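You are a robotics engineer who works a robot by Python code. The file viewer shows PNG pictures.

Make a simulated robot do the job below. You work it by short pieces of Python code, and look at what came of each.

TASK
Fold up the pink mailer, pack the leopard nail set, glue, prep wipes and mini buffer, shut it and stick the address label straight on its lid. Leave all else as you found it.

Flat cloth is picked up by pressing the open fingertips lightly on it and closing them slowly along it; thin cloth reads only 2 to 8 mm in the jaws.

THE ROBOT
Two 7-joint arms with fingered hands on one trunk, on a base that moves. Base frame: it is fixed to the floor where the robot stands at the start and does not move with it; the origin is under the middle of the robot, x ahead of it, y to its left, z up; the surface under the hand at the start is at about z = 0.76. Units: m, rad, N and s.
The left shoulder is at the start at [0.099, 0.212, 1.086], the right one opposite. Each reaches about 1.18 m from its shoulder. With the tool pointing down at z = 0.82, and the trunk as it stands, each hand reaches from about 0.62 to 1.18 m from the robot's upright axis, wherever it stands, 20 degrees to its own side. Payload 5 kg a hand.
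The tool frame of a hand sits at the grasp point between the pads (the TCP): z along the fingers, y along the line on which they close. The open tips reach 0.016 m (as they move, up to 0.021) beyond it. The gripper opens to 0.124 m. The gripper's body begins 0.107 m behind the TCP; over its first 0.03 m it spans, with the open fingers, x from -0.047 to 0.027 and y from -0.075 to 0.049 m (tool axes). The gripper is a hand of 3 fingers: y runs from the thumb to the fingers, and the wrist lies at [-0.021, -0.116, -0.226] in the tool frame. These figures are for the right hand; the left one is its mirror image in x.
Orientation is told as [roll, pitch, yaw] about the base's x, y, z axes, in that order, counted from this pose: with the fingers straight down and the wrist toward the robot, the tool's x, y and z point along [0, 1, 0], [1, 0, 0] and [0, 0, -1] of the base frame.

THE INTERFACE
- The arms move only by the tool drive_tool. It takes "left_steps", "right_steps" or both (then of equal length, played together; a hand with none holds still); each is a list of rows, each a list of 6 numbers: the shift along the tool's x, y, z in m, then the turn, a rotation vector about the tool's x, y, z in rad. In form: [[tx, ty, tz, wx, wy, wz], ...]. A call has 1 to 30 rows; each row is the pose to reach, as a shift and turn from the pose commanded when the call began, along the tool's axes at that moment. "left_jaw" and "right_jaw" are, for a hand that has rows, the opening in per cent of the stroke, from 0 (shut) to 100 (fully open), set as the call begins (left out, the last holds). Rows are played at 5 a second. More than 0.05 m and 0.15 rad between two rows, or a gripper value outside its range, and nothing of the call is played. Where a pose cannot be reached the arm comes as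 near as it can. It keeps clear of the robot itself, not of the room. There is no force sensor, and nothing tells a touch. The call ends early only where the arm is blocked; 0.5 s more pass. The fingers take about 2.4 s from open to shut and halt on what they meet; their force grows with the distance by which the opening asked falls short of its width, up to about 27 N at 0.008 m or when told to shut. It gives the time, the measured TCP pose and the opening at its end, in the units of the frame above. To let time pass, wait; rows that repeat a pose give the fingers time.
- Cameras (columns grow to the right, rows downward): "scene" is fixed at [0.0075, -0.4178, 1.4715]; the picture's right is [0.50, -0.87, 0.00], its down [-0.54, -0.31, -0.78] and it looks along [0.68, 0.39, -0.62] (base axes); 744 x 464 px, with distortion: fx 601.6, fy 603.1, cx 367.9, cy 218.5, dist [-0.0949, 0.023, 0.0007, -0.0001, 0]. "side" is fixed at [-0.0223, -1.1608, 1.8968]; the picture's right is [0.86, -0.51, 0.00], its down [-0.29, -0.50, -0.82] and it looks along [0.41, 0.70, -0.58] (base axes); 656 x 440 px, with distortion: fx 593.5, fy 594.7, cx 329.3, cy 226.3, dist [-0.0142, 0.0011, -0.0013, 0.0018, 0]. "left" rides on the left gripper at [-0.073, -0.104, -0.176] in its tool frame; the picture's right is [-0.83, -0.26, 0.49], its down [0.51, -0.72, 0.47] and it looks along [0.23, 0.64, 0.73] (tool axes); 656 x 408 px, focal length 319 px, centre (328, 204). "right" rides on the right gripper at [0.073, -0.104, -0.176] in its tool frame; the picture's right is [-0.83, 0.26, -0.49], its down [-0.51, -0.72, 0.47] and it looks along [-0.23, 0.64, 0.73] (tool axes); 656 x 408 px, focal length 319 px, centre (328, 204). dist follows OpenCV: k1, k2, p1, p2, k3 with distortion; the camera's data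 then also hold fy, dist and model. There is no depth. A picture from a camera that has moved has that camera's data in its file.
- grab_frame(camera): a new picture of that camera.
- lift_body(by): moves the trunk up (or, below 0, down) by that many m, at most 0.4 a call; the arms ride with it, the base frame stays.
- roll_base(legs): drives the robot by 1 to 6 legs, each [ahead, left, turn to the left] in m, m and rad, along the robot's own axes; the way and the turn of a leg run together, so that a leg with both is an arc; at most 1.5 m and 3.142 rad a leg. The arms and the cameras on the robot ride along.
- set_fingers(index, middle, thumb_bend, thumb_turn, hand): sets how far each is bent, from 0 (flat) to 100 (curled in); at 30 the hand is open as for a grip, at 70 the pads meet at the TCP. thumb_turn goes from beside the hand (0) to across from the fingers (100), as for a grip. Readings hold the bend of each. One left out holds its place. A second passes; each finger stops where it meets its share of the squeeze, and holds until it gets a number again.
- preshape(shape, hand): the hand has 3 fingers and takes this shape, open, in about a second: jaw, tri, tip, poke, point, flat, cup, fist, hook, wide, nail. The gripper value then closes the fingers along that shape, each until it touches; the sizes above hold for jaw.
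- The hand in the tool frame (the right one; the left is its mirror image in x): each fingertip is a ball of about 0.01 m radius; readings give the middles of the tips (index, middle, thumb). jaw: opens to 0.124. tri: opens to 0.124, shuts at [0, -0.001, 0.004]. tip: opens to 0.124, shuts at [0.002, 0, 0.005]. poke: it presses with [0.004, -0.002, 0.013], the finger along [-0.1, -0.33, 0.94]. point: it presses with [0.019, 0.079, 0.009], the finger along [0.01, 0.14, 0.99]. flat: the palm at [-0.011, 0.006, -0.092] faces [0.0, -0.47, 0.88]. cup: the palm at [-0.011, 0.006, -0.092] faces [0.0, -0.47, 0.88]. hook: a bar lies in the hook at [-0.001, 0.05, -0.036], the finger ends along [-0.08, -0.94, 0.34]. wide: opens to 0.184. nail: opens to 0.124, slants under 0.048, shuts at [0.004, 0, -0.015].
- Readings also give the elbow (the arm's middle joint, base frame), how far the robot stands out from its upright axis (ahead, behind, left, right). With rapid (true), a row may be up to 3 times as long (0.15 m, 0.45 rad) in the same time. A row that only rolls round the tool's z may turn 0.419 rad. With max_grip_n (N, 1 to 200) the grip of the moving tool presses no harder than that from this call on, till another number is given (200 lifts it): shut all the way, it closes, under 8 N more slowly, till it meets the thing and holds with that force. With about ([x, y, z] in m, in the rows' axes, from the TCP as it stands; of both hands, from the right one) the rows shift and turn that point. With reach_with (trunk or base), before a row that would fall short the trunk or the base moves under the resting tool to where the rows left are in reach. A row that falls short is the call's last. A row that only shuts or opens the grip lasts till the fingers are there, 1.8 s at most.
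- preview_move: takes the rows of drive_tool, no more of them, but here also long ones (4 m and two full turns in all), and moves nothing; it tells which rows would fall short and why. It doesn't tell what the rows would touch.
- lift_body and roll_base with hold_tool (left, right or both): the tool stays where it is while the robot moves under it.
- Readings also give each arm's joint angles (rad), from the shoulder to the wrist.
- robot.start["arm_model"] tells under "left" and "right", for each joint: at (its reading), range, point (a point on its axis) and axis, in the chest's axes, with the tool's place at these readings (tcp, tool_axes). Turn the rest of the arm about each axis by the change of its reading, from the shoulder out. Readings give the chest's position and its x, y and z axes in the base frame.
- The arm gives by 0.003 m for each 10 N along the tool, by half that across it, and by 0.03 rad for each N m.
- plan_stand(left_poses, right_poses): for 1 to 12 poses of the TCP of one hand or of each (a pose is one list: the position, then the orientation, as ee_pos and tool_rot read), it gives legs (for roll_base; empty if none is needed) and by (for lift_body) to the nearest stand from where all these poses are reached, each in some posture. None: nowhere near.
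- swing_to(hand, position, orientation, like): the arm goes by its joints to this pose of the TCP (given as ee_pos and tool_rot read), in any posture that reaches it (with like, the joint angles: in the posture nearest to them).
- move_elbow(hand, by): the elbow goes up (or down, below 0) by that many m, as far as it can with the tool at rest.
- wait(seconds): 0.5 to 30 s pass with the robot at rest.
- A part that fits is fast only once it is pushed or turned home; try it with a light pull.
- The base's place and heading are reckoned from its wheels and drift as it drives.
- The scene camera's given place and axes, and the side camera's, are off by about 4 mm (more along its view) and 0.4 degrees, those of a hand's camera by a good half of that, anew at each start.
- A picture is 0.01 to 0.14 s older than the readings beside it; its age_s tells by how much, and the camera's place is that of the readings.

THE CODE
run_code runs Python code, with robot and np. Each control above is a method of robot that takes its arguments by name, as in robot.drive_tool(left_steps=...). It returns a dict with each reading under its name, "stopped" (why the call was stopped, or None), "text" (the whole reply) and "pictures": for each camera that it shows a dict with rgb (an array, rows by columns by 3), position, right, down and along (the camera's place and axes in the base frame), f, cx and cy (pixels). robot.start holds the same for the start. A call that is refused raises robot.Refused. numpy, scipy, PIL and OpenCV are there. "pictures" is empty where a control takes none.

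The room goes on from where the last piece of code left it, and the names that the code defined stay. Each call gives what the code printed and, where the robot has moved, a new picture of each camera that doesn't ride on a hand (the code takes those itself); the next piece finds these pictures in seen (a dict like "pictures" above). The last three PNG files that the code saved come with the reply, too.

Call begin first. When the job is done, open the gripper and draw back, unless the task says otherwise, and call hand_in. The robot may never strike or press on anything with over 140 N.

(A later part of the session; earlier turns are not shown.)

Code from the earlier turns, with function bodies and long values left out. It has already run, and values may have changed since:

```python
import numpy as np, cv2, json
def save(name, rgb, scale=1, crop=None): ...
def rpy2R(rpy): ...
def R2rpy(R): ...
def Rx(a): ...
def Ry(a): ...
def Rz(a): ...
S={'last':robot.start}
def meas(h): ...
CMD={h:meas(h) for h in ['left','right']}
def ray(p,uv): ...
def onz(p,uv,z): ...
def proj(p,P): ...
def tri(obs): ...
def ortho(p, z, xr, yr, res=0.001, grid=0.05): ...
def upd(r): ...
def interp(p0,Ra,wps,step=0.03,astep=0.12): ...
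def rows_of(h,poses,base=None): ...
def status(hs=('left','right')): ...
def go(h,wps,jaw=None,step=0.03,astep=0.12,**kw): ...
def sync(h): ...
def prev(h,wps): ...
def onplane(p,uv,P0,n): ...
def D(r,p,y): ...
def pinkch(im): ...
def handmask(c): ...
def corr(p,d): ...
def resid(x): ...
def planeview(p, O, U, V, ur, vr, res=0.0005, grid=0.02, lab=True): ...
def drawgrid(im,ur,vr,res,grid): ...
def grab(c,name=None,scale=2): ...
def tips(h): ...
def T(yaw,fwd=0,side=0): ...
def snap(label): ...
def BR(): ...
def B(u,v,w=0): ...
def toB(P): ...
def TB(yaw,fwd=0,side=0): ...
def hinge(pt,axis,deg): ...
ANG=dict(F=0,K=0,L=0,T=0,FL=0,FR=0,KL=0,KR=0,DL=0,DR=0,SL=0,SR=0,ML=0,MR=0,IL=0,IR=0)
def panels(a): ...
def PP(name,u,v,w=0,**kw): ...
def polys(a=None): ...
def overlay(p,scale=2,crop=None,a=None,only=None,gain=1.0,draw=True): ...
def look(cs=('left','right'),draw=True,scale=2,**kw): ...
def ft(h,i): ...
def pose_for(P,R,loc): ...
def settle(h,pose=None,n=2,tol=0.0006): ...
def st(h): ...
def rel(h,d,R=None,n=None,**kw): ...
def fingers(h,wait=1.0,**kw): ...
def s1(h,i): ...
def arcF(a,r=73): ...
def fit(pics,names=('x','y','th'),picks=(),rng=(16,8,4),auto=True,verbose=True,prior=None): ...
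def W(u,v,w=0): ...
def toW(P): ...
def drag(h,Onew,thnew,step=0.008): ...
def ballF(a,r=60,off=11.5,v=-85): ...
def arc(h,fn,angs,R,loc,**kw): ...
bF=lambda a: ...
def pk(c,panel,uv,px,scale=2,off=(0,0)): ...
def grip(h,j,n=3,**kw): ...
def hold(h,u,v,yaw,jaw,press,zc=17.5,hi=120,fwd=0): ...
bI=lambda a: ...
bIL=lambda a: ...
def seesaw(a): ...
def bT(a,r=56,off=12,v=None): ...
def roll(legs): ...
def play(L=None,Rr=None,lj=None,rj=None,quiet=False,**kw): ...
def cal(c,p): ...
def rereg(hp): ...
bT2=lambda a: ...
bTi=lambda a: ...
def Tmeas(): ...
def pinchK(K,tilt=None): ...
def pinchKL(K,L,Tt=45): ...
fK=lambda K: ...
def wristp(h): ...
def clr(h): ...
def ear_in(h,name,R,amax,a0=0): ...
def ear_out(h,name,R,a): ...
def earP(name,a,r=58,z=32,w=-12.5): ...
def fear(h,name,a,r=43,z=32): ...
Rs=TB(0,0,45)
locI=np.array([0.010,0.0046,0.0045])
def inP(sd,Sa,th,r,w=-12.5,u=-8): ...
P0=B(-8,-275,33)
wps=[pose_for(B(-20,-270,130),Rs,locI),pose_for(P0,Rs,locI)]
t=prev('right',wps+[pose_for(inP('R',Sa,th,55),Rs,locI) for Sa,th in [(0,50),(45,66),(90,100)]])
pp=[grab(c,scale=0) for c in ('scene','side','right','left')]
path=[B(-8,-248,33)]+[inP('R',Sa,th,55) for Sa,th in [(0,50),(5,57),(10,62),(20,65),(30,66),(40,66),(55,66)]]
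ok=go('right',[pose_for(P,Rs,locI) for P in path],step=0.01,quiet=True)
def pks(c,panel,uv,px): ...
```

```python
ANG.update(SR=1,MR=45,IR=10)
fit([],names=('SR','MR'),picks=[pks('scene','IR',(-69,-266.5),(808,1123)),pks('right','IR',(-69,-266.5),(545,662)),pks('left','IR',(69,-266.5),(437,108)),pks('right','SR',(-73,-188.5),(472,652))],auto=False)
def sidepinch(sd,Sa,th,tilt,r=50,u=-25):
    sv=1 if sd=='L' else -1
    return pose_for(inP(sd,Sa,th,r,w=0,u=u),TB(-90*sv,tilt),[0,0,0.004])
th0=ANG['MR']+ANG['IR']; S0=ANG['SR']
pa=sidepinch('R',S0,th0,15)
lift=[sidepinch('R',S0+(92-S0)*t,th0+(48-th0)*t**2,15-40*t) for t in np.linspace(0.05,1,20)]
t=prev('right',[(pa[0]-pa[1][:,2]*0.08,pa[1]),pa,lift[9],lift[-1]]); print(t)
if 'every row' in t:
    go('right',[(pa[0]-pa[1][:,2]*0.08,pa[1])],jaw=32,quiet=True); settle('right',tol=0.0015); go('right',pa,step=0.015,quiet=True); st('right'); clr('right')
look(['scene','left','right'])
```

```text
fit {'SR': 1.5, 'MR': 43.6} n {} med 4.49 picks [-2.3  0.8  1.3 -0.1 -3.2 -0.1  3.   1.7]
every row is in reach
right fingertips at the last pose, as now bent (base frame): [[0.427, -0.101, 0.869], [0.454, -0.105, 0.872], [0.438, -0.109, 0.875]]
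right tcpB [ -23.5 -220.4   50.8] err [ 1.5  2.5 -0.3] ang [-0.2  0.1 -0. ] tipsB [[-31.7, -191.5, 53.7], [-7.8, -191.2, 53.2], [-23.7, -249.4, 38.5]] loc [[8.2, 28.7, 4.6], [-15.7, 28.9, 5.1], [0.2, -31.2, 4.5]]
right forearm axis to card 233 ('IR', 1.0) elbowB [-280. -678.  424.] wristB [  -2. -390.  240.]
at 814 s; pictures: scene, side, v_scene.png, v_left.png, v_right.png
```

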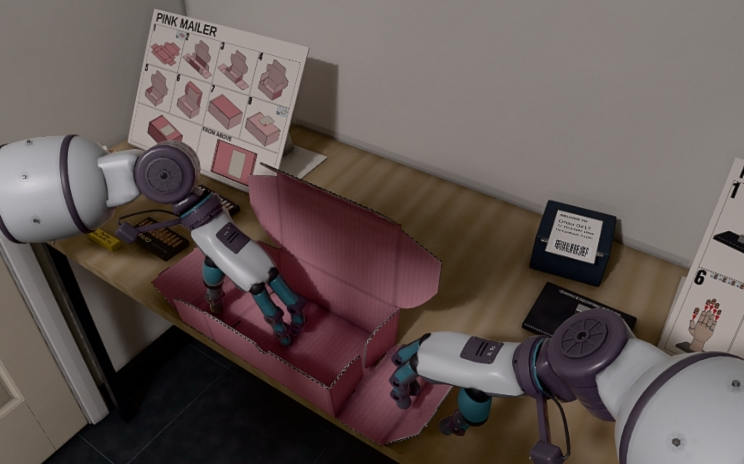

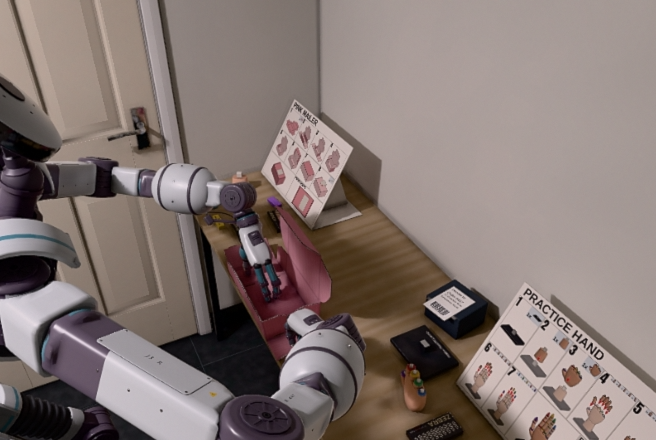

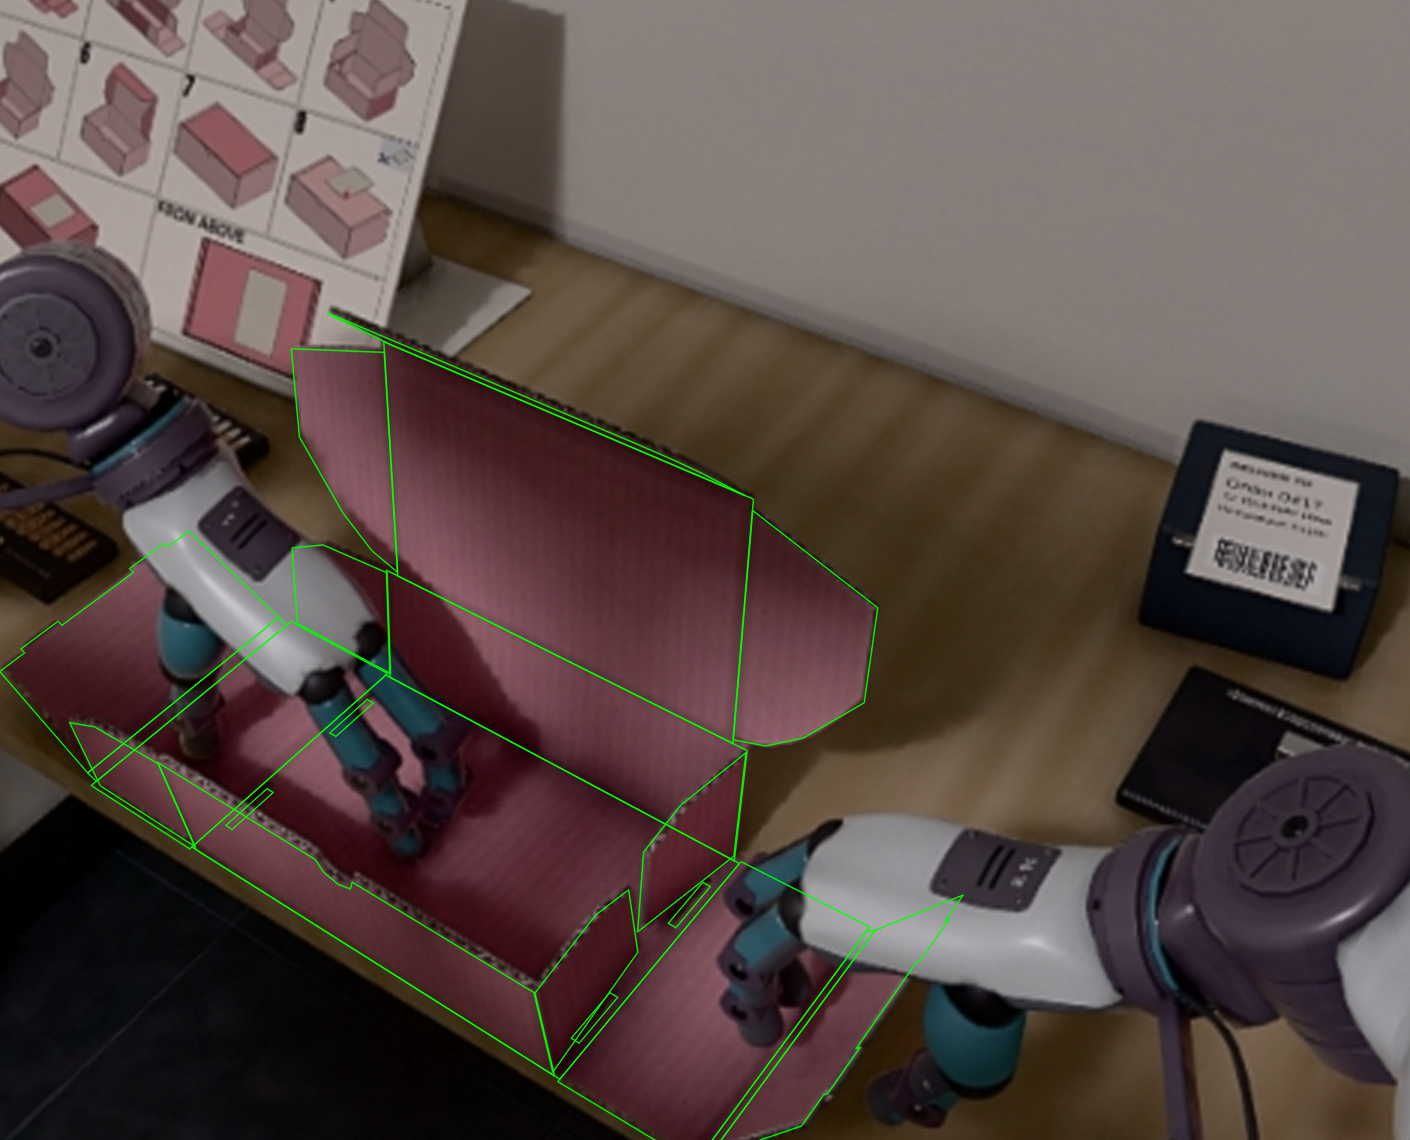

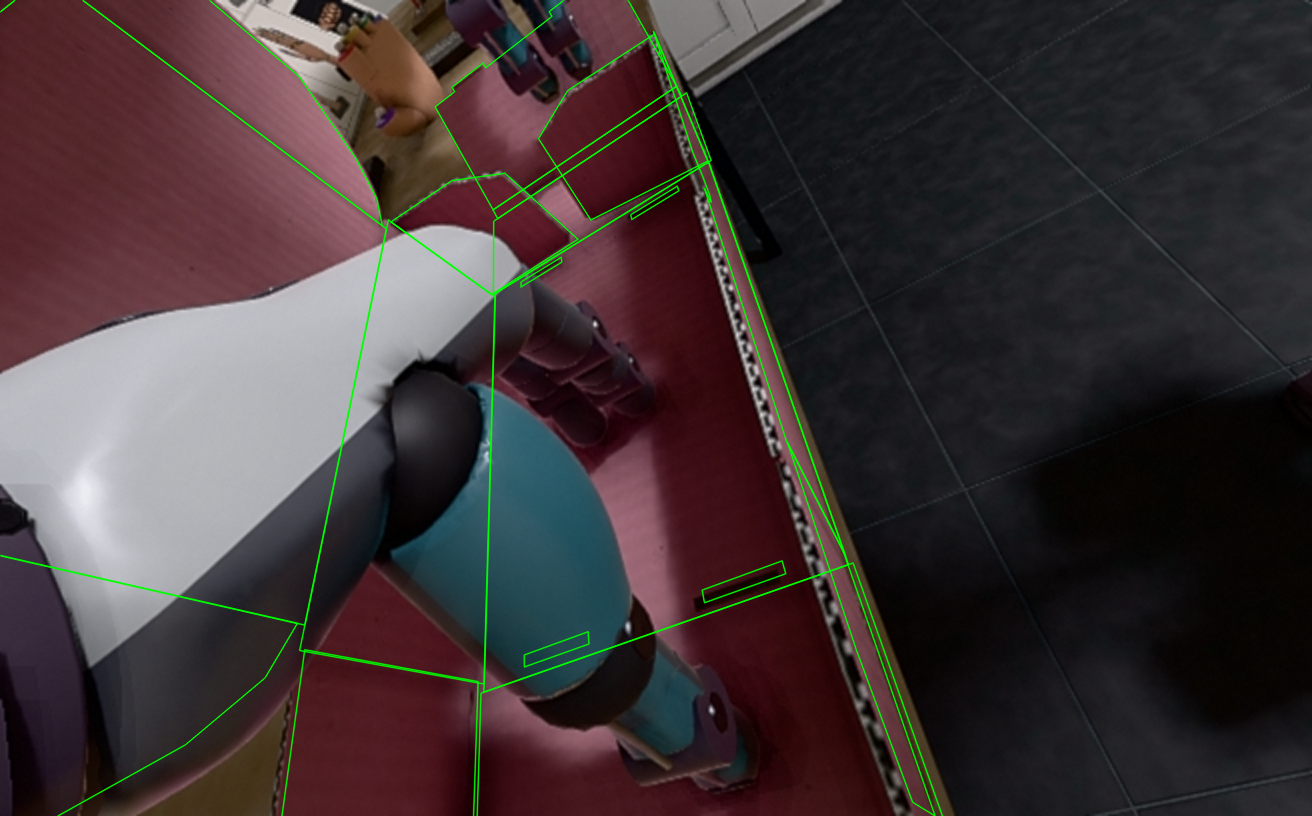

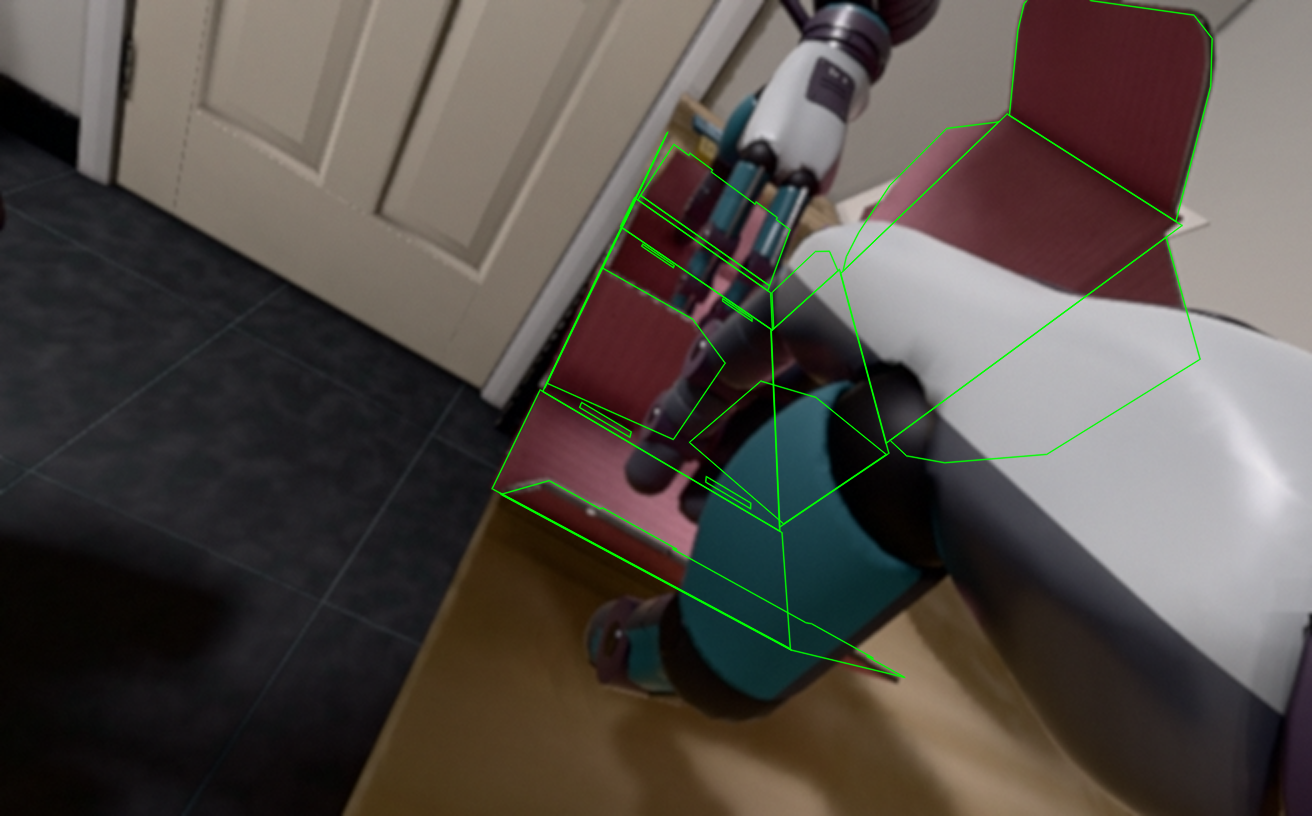

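```python
grip('right',0,n=6,max_grip_n=20)
ok=go('right',lift[:10],step=0.012,quiet=True); st('right')
ANG.update(SR=47,MR=40,IR=12)
p=grab('scene',scale=0); save('mid.png',overlay(p,3,(250,200,560,460)))
ok=ok and go('right',lift[10:],step=0.012,quiet=True); st('right'); st('left'); print(S['last']['right_finger_gap'])
ANG.update(SR=92,MR=38,IR=10)
look(['scene','left'])
```

```text
right gap 0.0001 loc [[7.2, 9.3, 4.5], [-14.7, 9.5, 4.8], [0.1, -9.7, 2.8]]
right tcpB [ -25.6 -157.8  112.5] err [-0.6 -0.  -0.5] ang [ 0.  -0.1 -0.1] tipsB [[-32.8, -148.9, 107.2], [-9.5, -150.0, 107.5], [-24.2, -167.4, 110.0]] loc [[7.2, 9.3, 4.5], [-16.1, 8.2, 4.3], [-1.5, -9.4, 3.3]]
right tcpB [-24.3 -70.6 114.1] err [ 0.7 -1.9  0.4] ang [-0.5  0.1  0. ] tipsB [[-32.1, -65.0, 106.2], [-8.9, -63.7, 105.6], [-24.4, -79.5, 116.4]] loc [[7.8, 8.5, 4.7], [-15.4, 9.9, 4.7], [0.1, -9.0, 1.8]]
left tcpB [-16.   87.7  15.8] err [ 0.8 -4.1  8.3] ang [-1.1 -0.7 -0. ] tipsB [[-15.2, 19.9, 12.3], [9.0, 23.7, 12.2], [-25.3, 154.7, 11.3]] loc [[-8.5, 67.2, 4.8], [16.0, 66.7, 5.1], [-0.2, -67.7, 3.1]]
0.0001
at 822 s; pictures: scene, side, mid.png, v_scene.png, v_left.png
```

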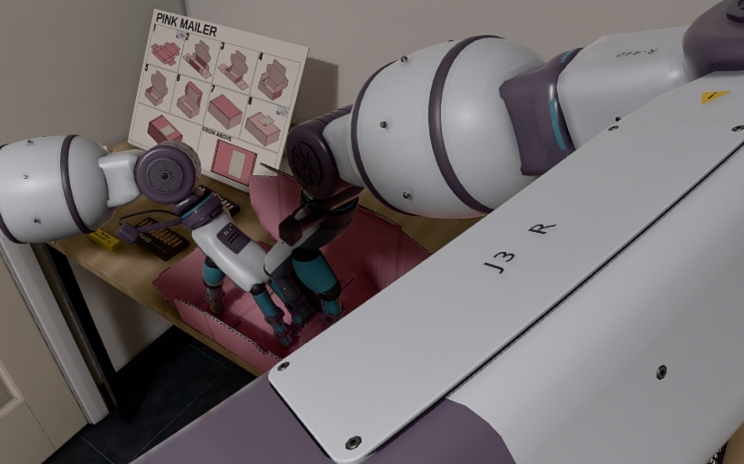

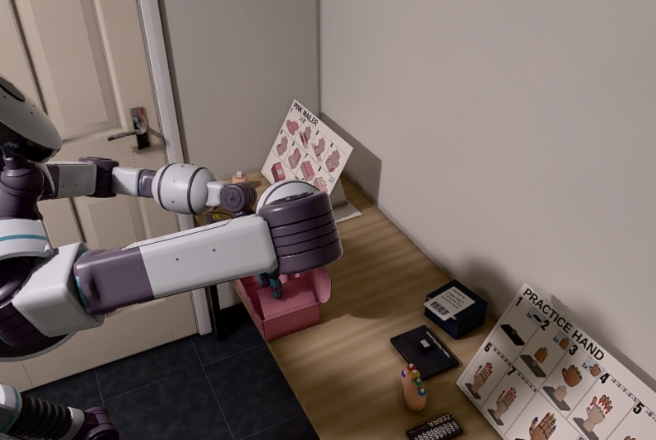

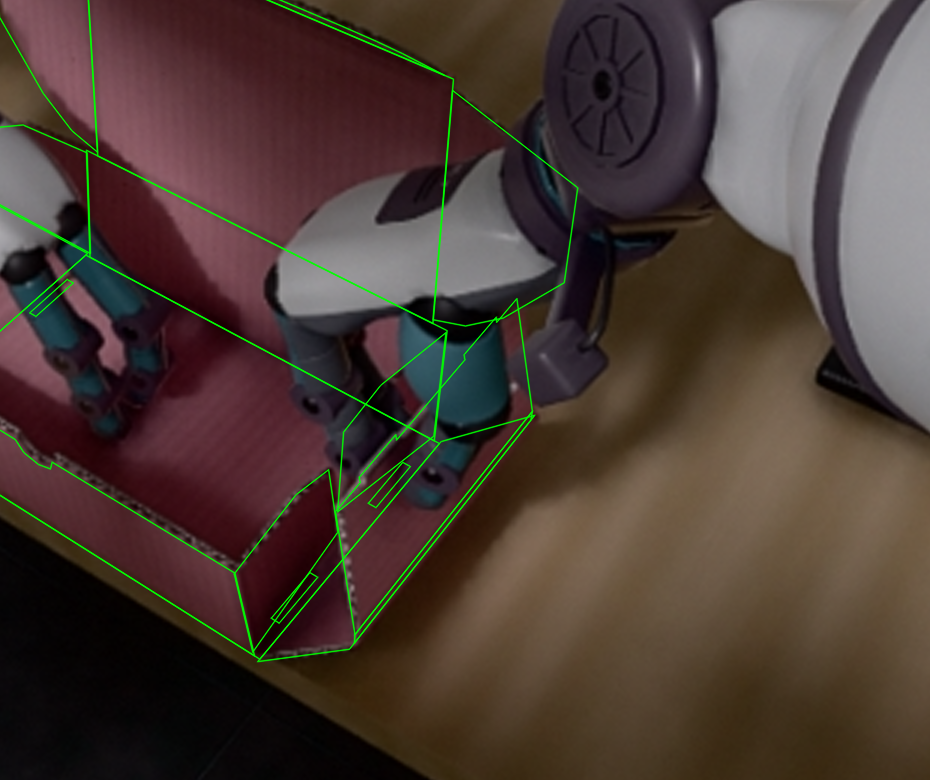

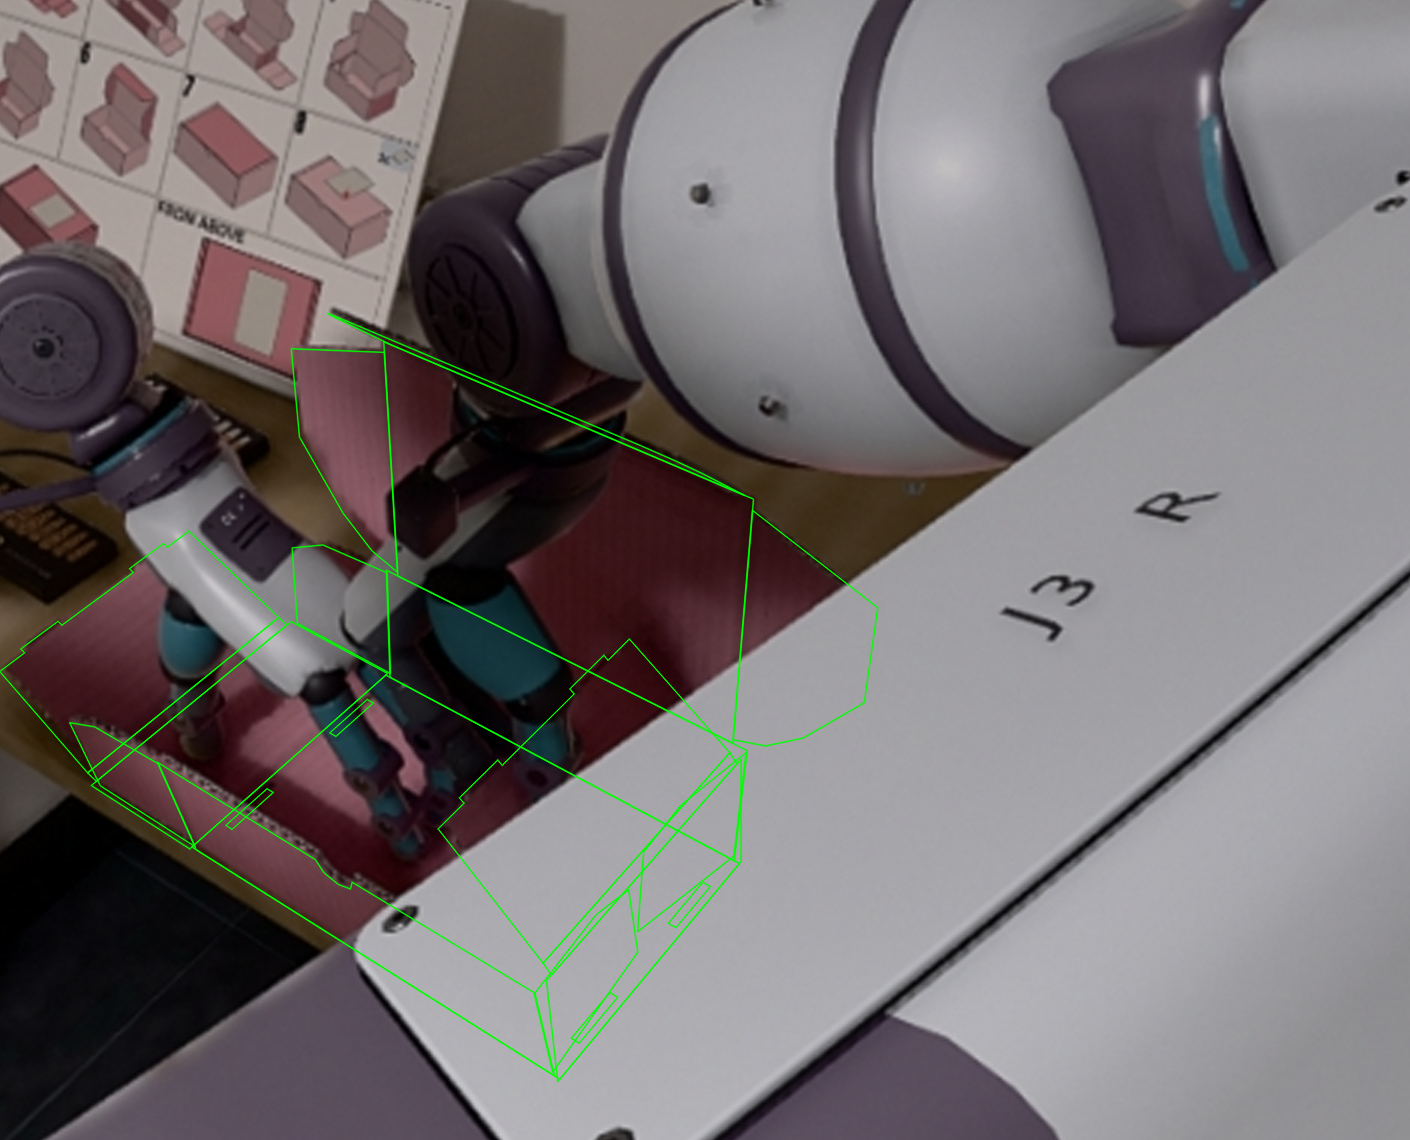

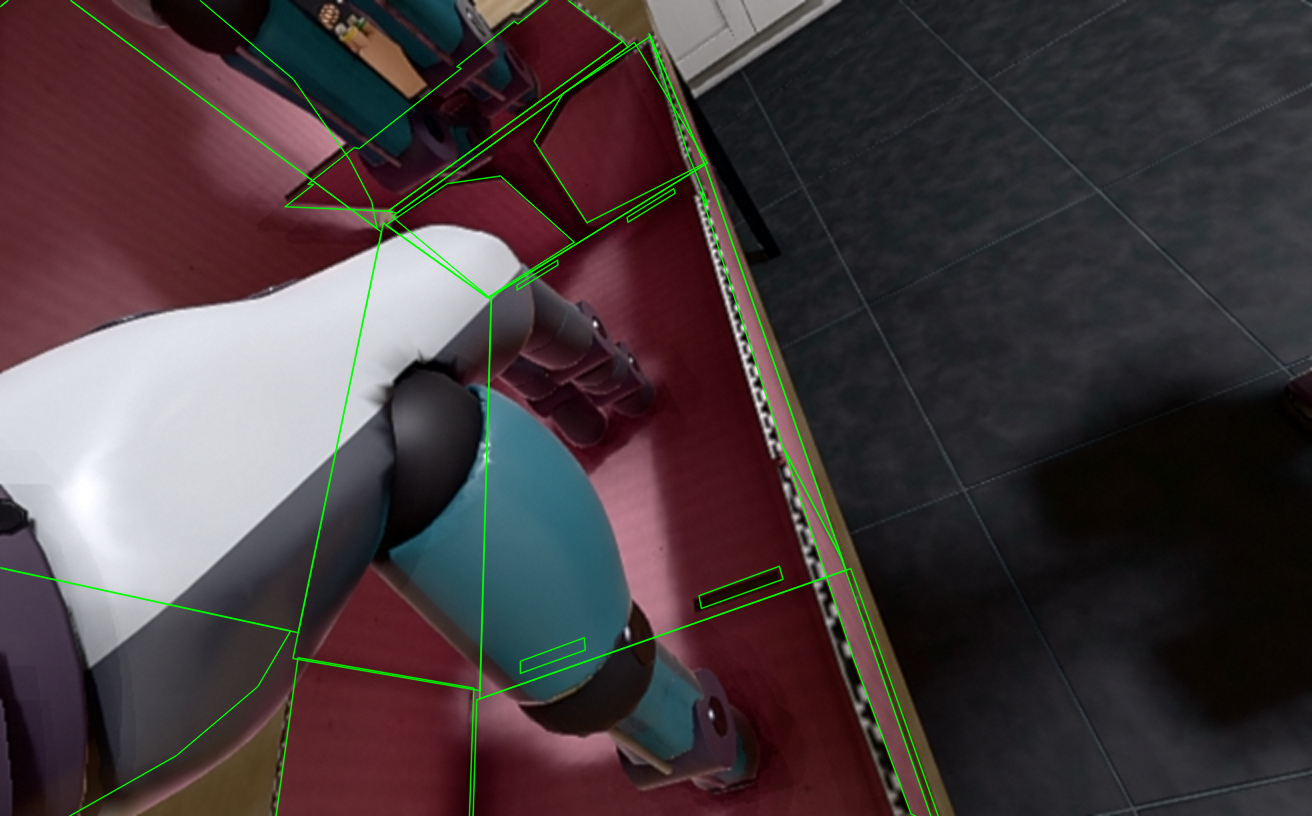

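```python
upd(robot.wait(seconds=30)); upd(robot.wait(seconds=10))
ok=go('right',[sidepinch('R',Sa,48,-25+(92-Sa)*0.6) for Sa in (87,82,77)],step=0.012,quiet=True)
grip('right',50,n=5,max_grip_n=200)
p,R=CMD['right']; go('right',(p-R[:,2]*0.055,R),quiet=True)
go('right',(B(-20,-190,215),TB(90,25)),quiet=True); st('right'); clr('right')
ANG.update(SR=70,MR=40,IR=10)
look(['scene','left','right'])
```

```text
right gap 0.0594 loc [[8.0, 40.1, 5.2], [-14.5, 40.2, 5.4], [-0.9, -41.2, 4.2]]
right tcpB [ -18.9 -188.2  216.5] err [1.1 1.8 1.5] ang [ 0.3 -0.1  0.2] tipsB [[-27.0, -149.7, 228.9], [-4.5, -149.5, 228.8], [-17.8, -223.6, 195.1]] loc [[8.0, 40.1, 5.2], [-14.5, 40.2, 5.4], [-0.9, -41.2, 4.2]]
right forearm axis to card 300 ('DR', 1.0) elbowB [-306. -698.  458.] wristB [   3. -390.  371.]
at 868 s; pictures: scene, side, v_scene.png, v_left.png, v_right.png
```

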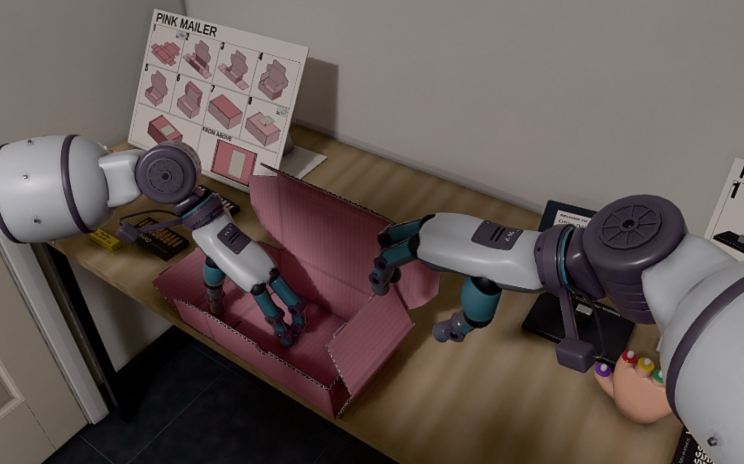

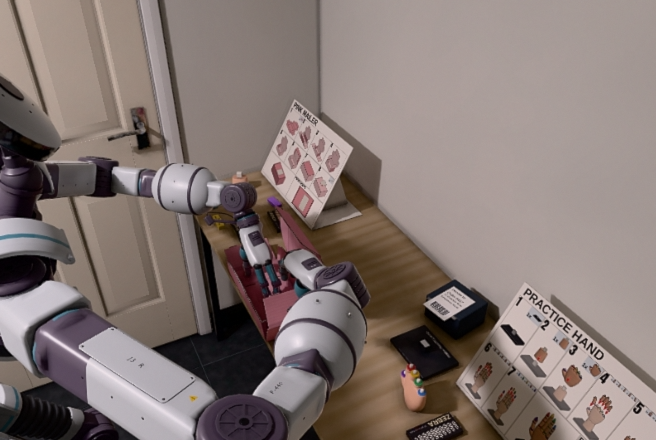

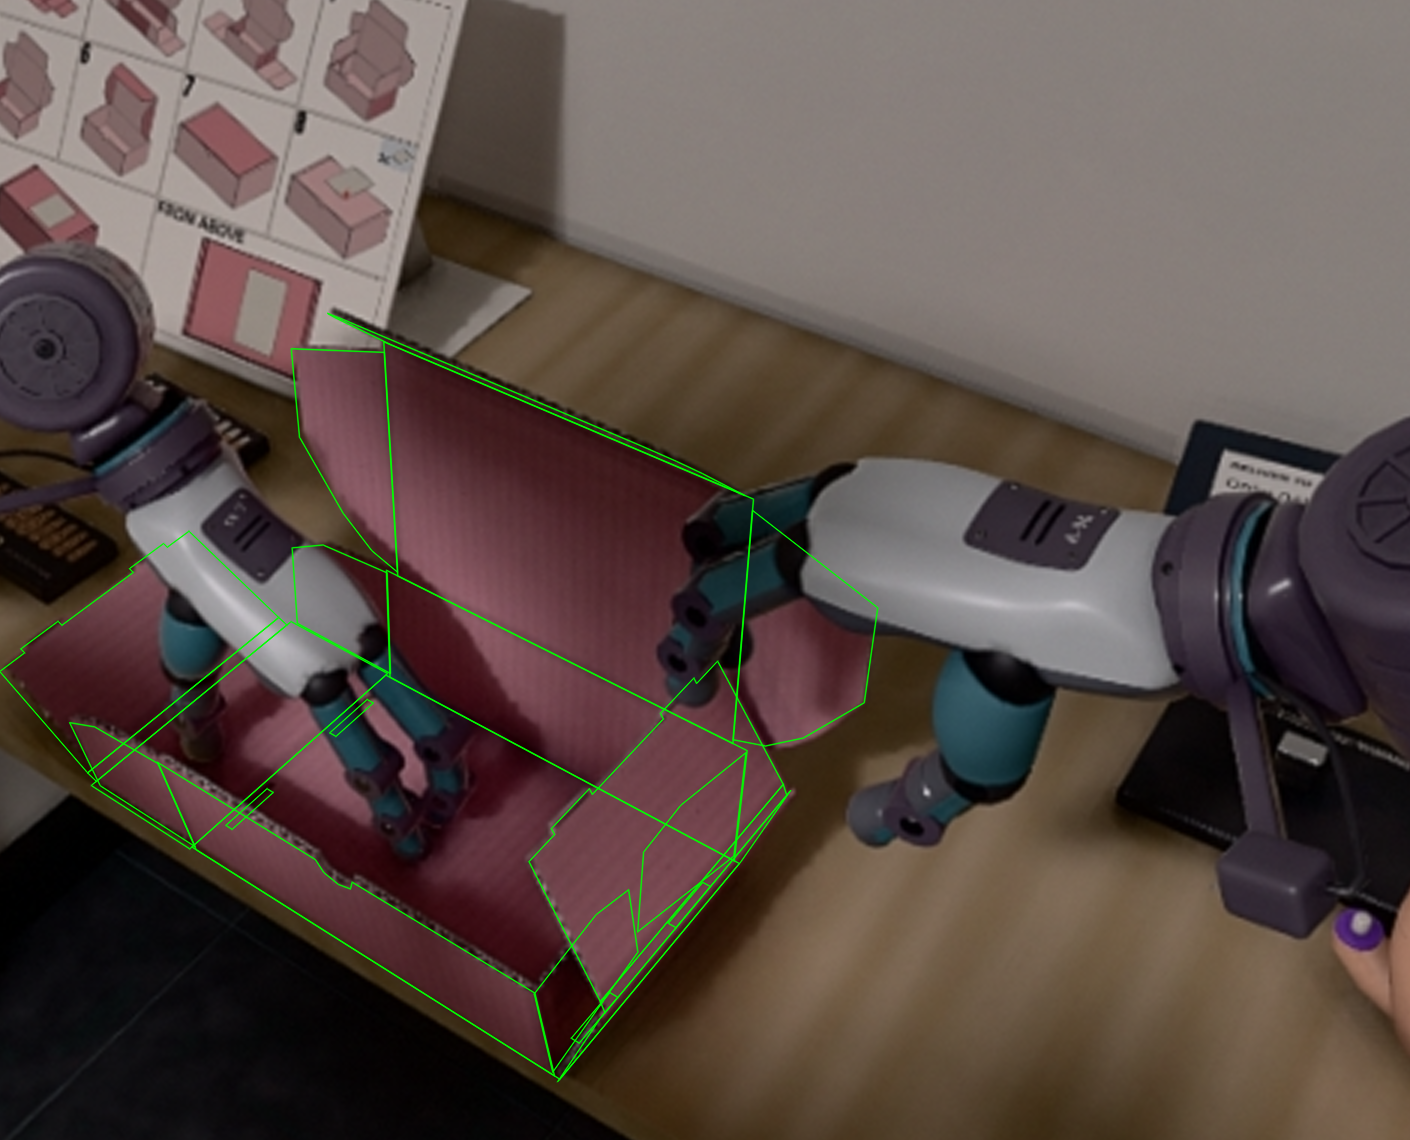

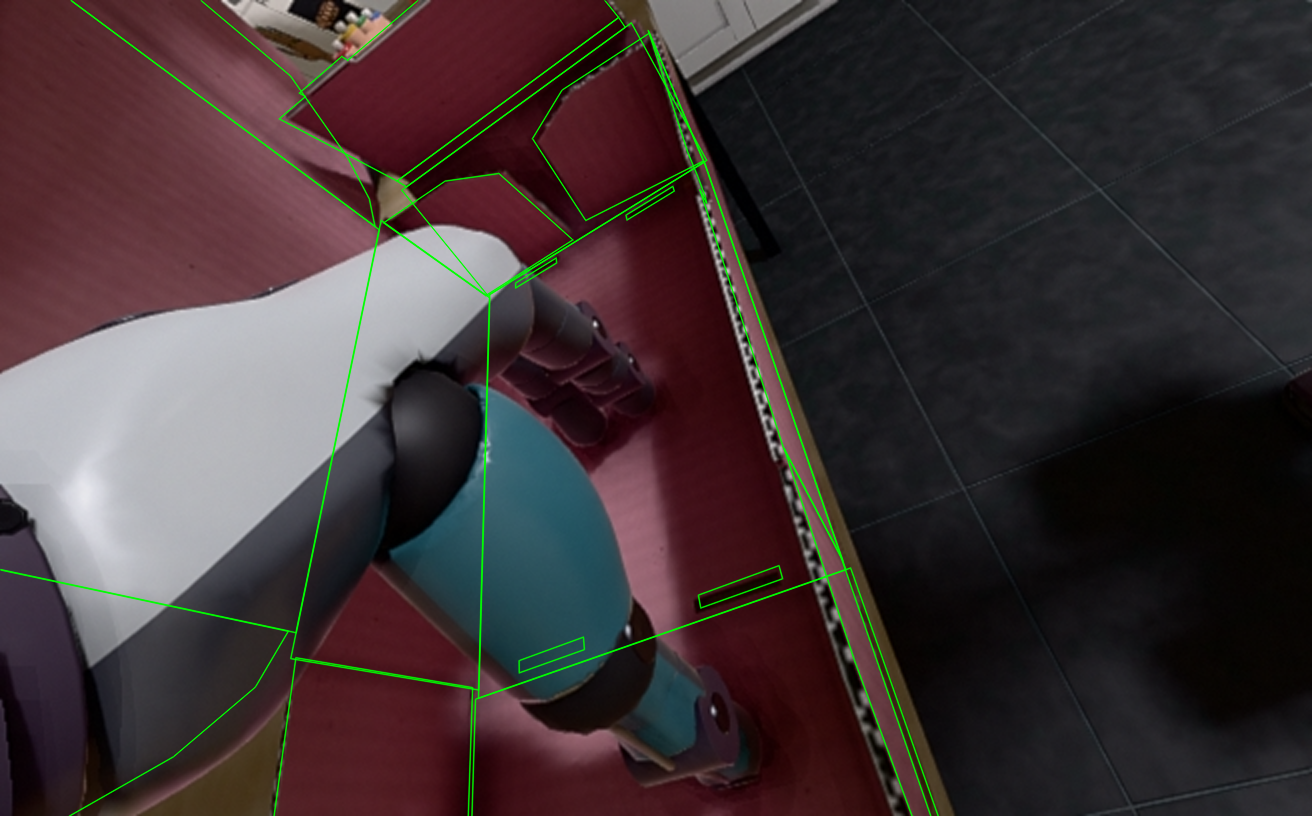

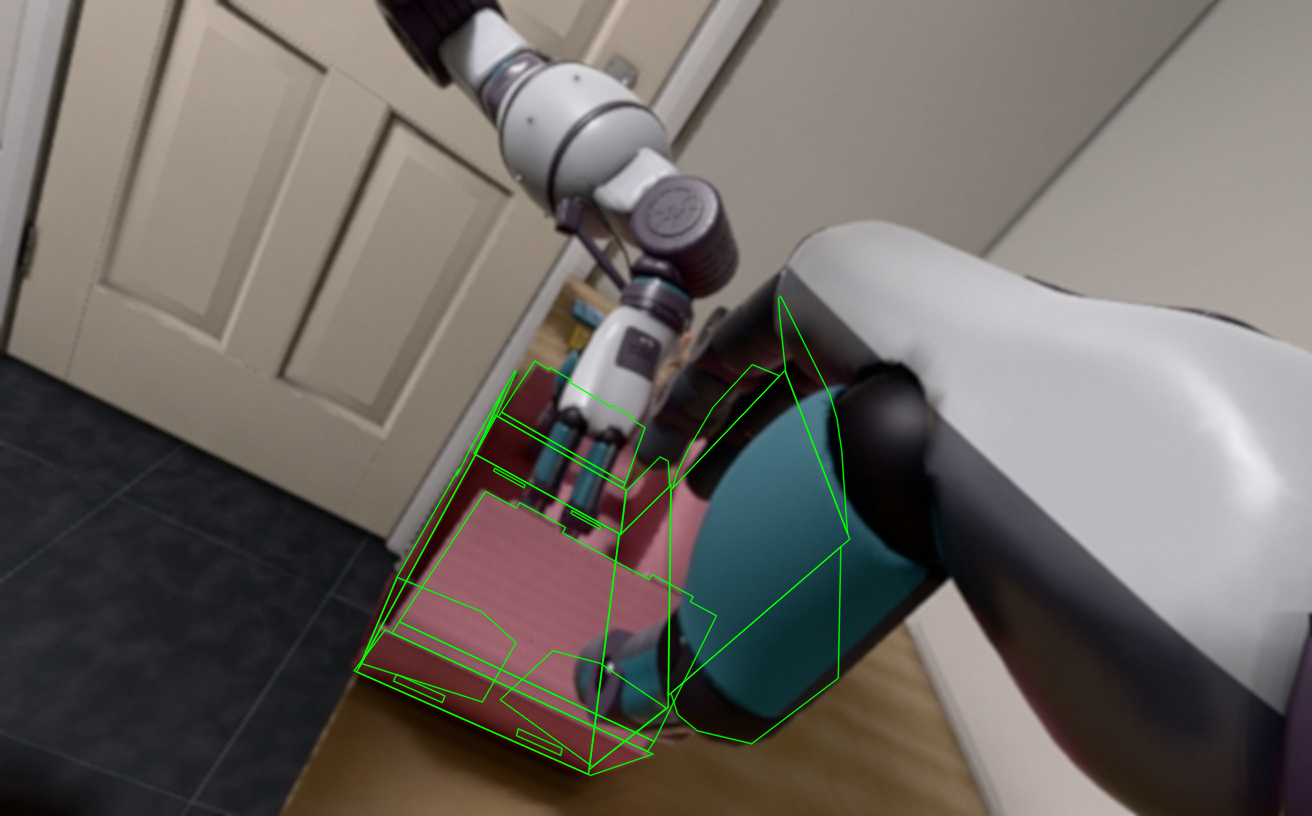

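```python
def sz(sd,s,z,u=-10):
    sv=1 if sd=='L' else -1
    return B(u,sv*(115.5-s),z)
def innerpt(Sa,th,r,off):
    M=min(92,th*0.62+8); a=np.radians(Sa); m=np.radians(Sa+M); d=np.radians(Sa+th)
    e=lambda x: np.array([-np.cos(x),np.sin(x)])
    return 73*e(a)+6.5*e(m)+r*e(d)+off*np.array([-np.sin(d),-np.cos(d)])
def rollpose(sd,Fp,Tp,u=-10):
    sv=1 if sd=='L' else -1
    d=np.array(Fp)-np.array(Tp); tilt=np.degrees(np.arctan2(d[1],d[0])); j=(np.linalg.norm(d)-20)/1.24
    c=(np.array(Fp)+np.array(Tp))/2
    return pose_for(sz(sd,c[0],c[1],u),TB(-90*sv,tilt),[0,0,0.0047]),j,tilt
def thumbpt(Sa,r):
    a=np.radians(Sa); return r*np.array([-np.cos(a),np.sin(a)])+12.3*np.array([-np.sin(a),-np.cos(a)])
d45=np.array([1,1])/np.sqrt(2)*90
pre=[rollpose('R',F_,np.array(F_)-d45)[0] for F_ in [(-40,150),(-22,134),(-6,127),(12,123),(28,116),(40,106)]]
steps=[(80,50,14,40),(92,50,14,40),(104,51,13.5,40),(116,52,13,40),(126,52,13,39),(136,52,12.5,38),(145,52,12.5,37),(154,52,12.5,35),(163,52,12.5,33),(172,52,12.5,30),(180,52,12.5,28)]
RP=lambda sd,k,Sa=87: rollpose(sd,innerpt(Sa,k[0],k[1],k[2]),thumbpt(Sa,k[3]))
for k in steps: 
    po,j,tl=RP('R',k); print(k,innerpt(87,*k[:3]).round(0),round(j),round(tl))
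t=prev('right',pre+[RP('R',k)[0] for k in steps]); print(t)
if 'every row' in t:
    ok=go('right',pre[:2],jaw=56,quiet=True,max_grip_n=15); settle('right',tol=0.0015)
    ok=ok and go('right',pre[2:],step=0.01,quiet=True); st('right')
    for k in steps[:2]:
        po,j,tl=RP('R',k); ok=ok and go('right',po,jaw=float(j),step=0.01,quiet=True); st('right')
    ANG.update(SR=87,MR=65,IR=27); clr('right')
    look(['scene','left','right'])
```

```text
(80, 50, 14, 40) [ 47. 102.] 54 45
(92, 50, 14, 40) [52. 91.] 51 38
(104, 51, 13.5, 40) [55. 79.] 48 30
(116, 52, 13, 40) [55. 66.] 44 21
(126, 52, 13, 39) [53. 56.] 40 15
(136, 52, 12.5, 38) [49. 47.] 36 8
(145, 52, 12.5, 37) [45. 40.] 31 3
(154, 52, 12.5, 35) [39. 34.] 27 -1
(163, 52, 12.5, 33) [32. 28.] 21 -5
(172, 52, 12.5, 30) [25. 24.] 15 -7
(180, 52, 12.5, 28) [18. 22.] 10 -10
every row is in reach
right fingertips at the last pose, as now bent (base frame): [[0.444, -0.111, 0.778], [0.467, -0.113, 0.778], [0.446, -0.191, 0.793]]
right tcpB [ -11.3 -108.2   75.8] err [-1.3  2.5 -1.7] ang [-0.1 -0.1  0.2] tipsB [[-19.3, -73.9, 102.9], [3.7, -72.6, 104.6], [-10.7, -137.0, 41.3]] loc [[7.9, 43.5, 5.0], [-15.2, 45.5, 4.7], [-0.4, -44.8, 4.1]]
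right tcpB [ -11.6 -101.1   74.5] err [-1.6  1.4  0.8] ang [0.2 0.2 0.3] tipsB [[-19.4, -67.1, 101.8], [3.4, -68.5, 103.5], [-11.2, -129.5, 39.6]] loc [[7.7, 43.3, 5.2], [-15.1, 43.5, 2.9], [-0.4, -44.8, 4.1]]
right tcpB [ -11.7 -100.4   68.4] err [-1.7 -0.6 -0.4] ang [-0.   0.1  0.1] tipsB [[-19.2, -64.2, 90.6], [4.4, -65.4, 88.9], [-12.1, -131.8, 37.6]] loc [[7.5, 42.2, 4.7], [-16.1, 40.2, 5.3], [0.5, -43.7, 5.0]]
right forearm axis to card 180 ('DR', 1.0) elbowB [-304. -630.  254.] wristB [  10. -331.  175.]
at 874 s; pictures: scene, side, v_scene.png, v_left.png, v_right.png
```

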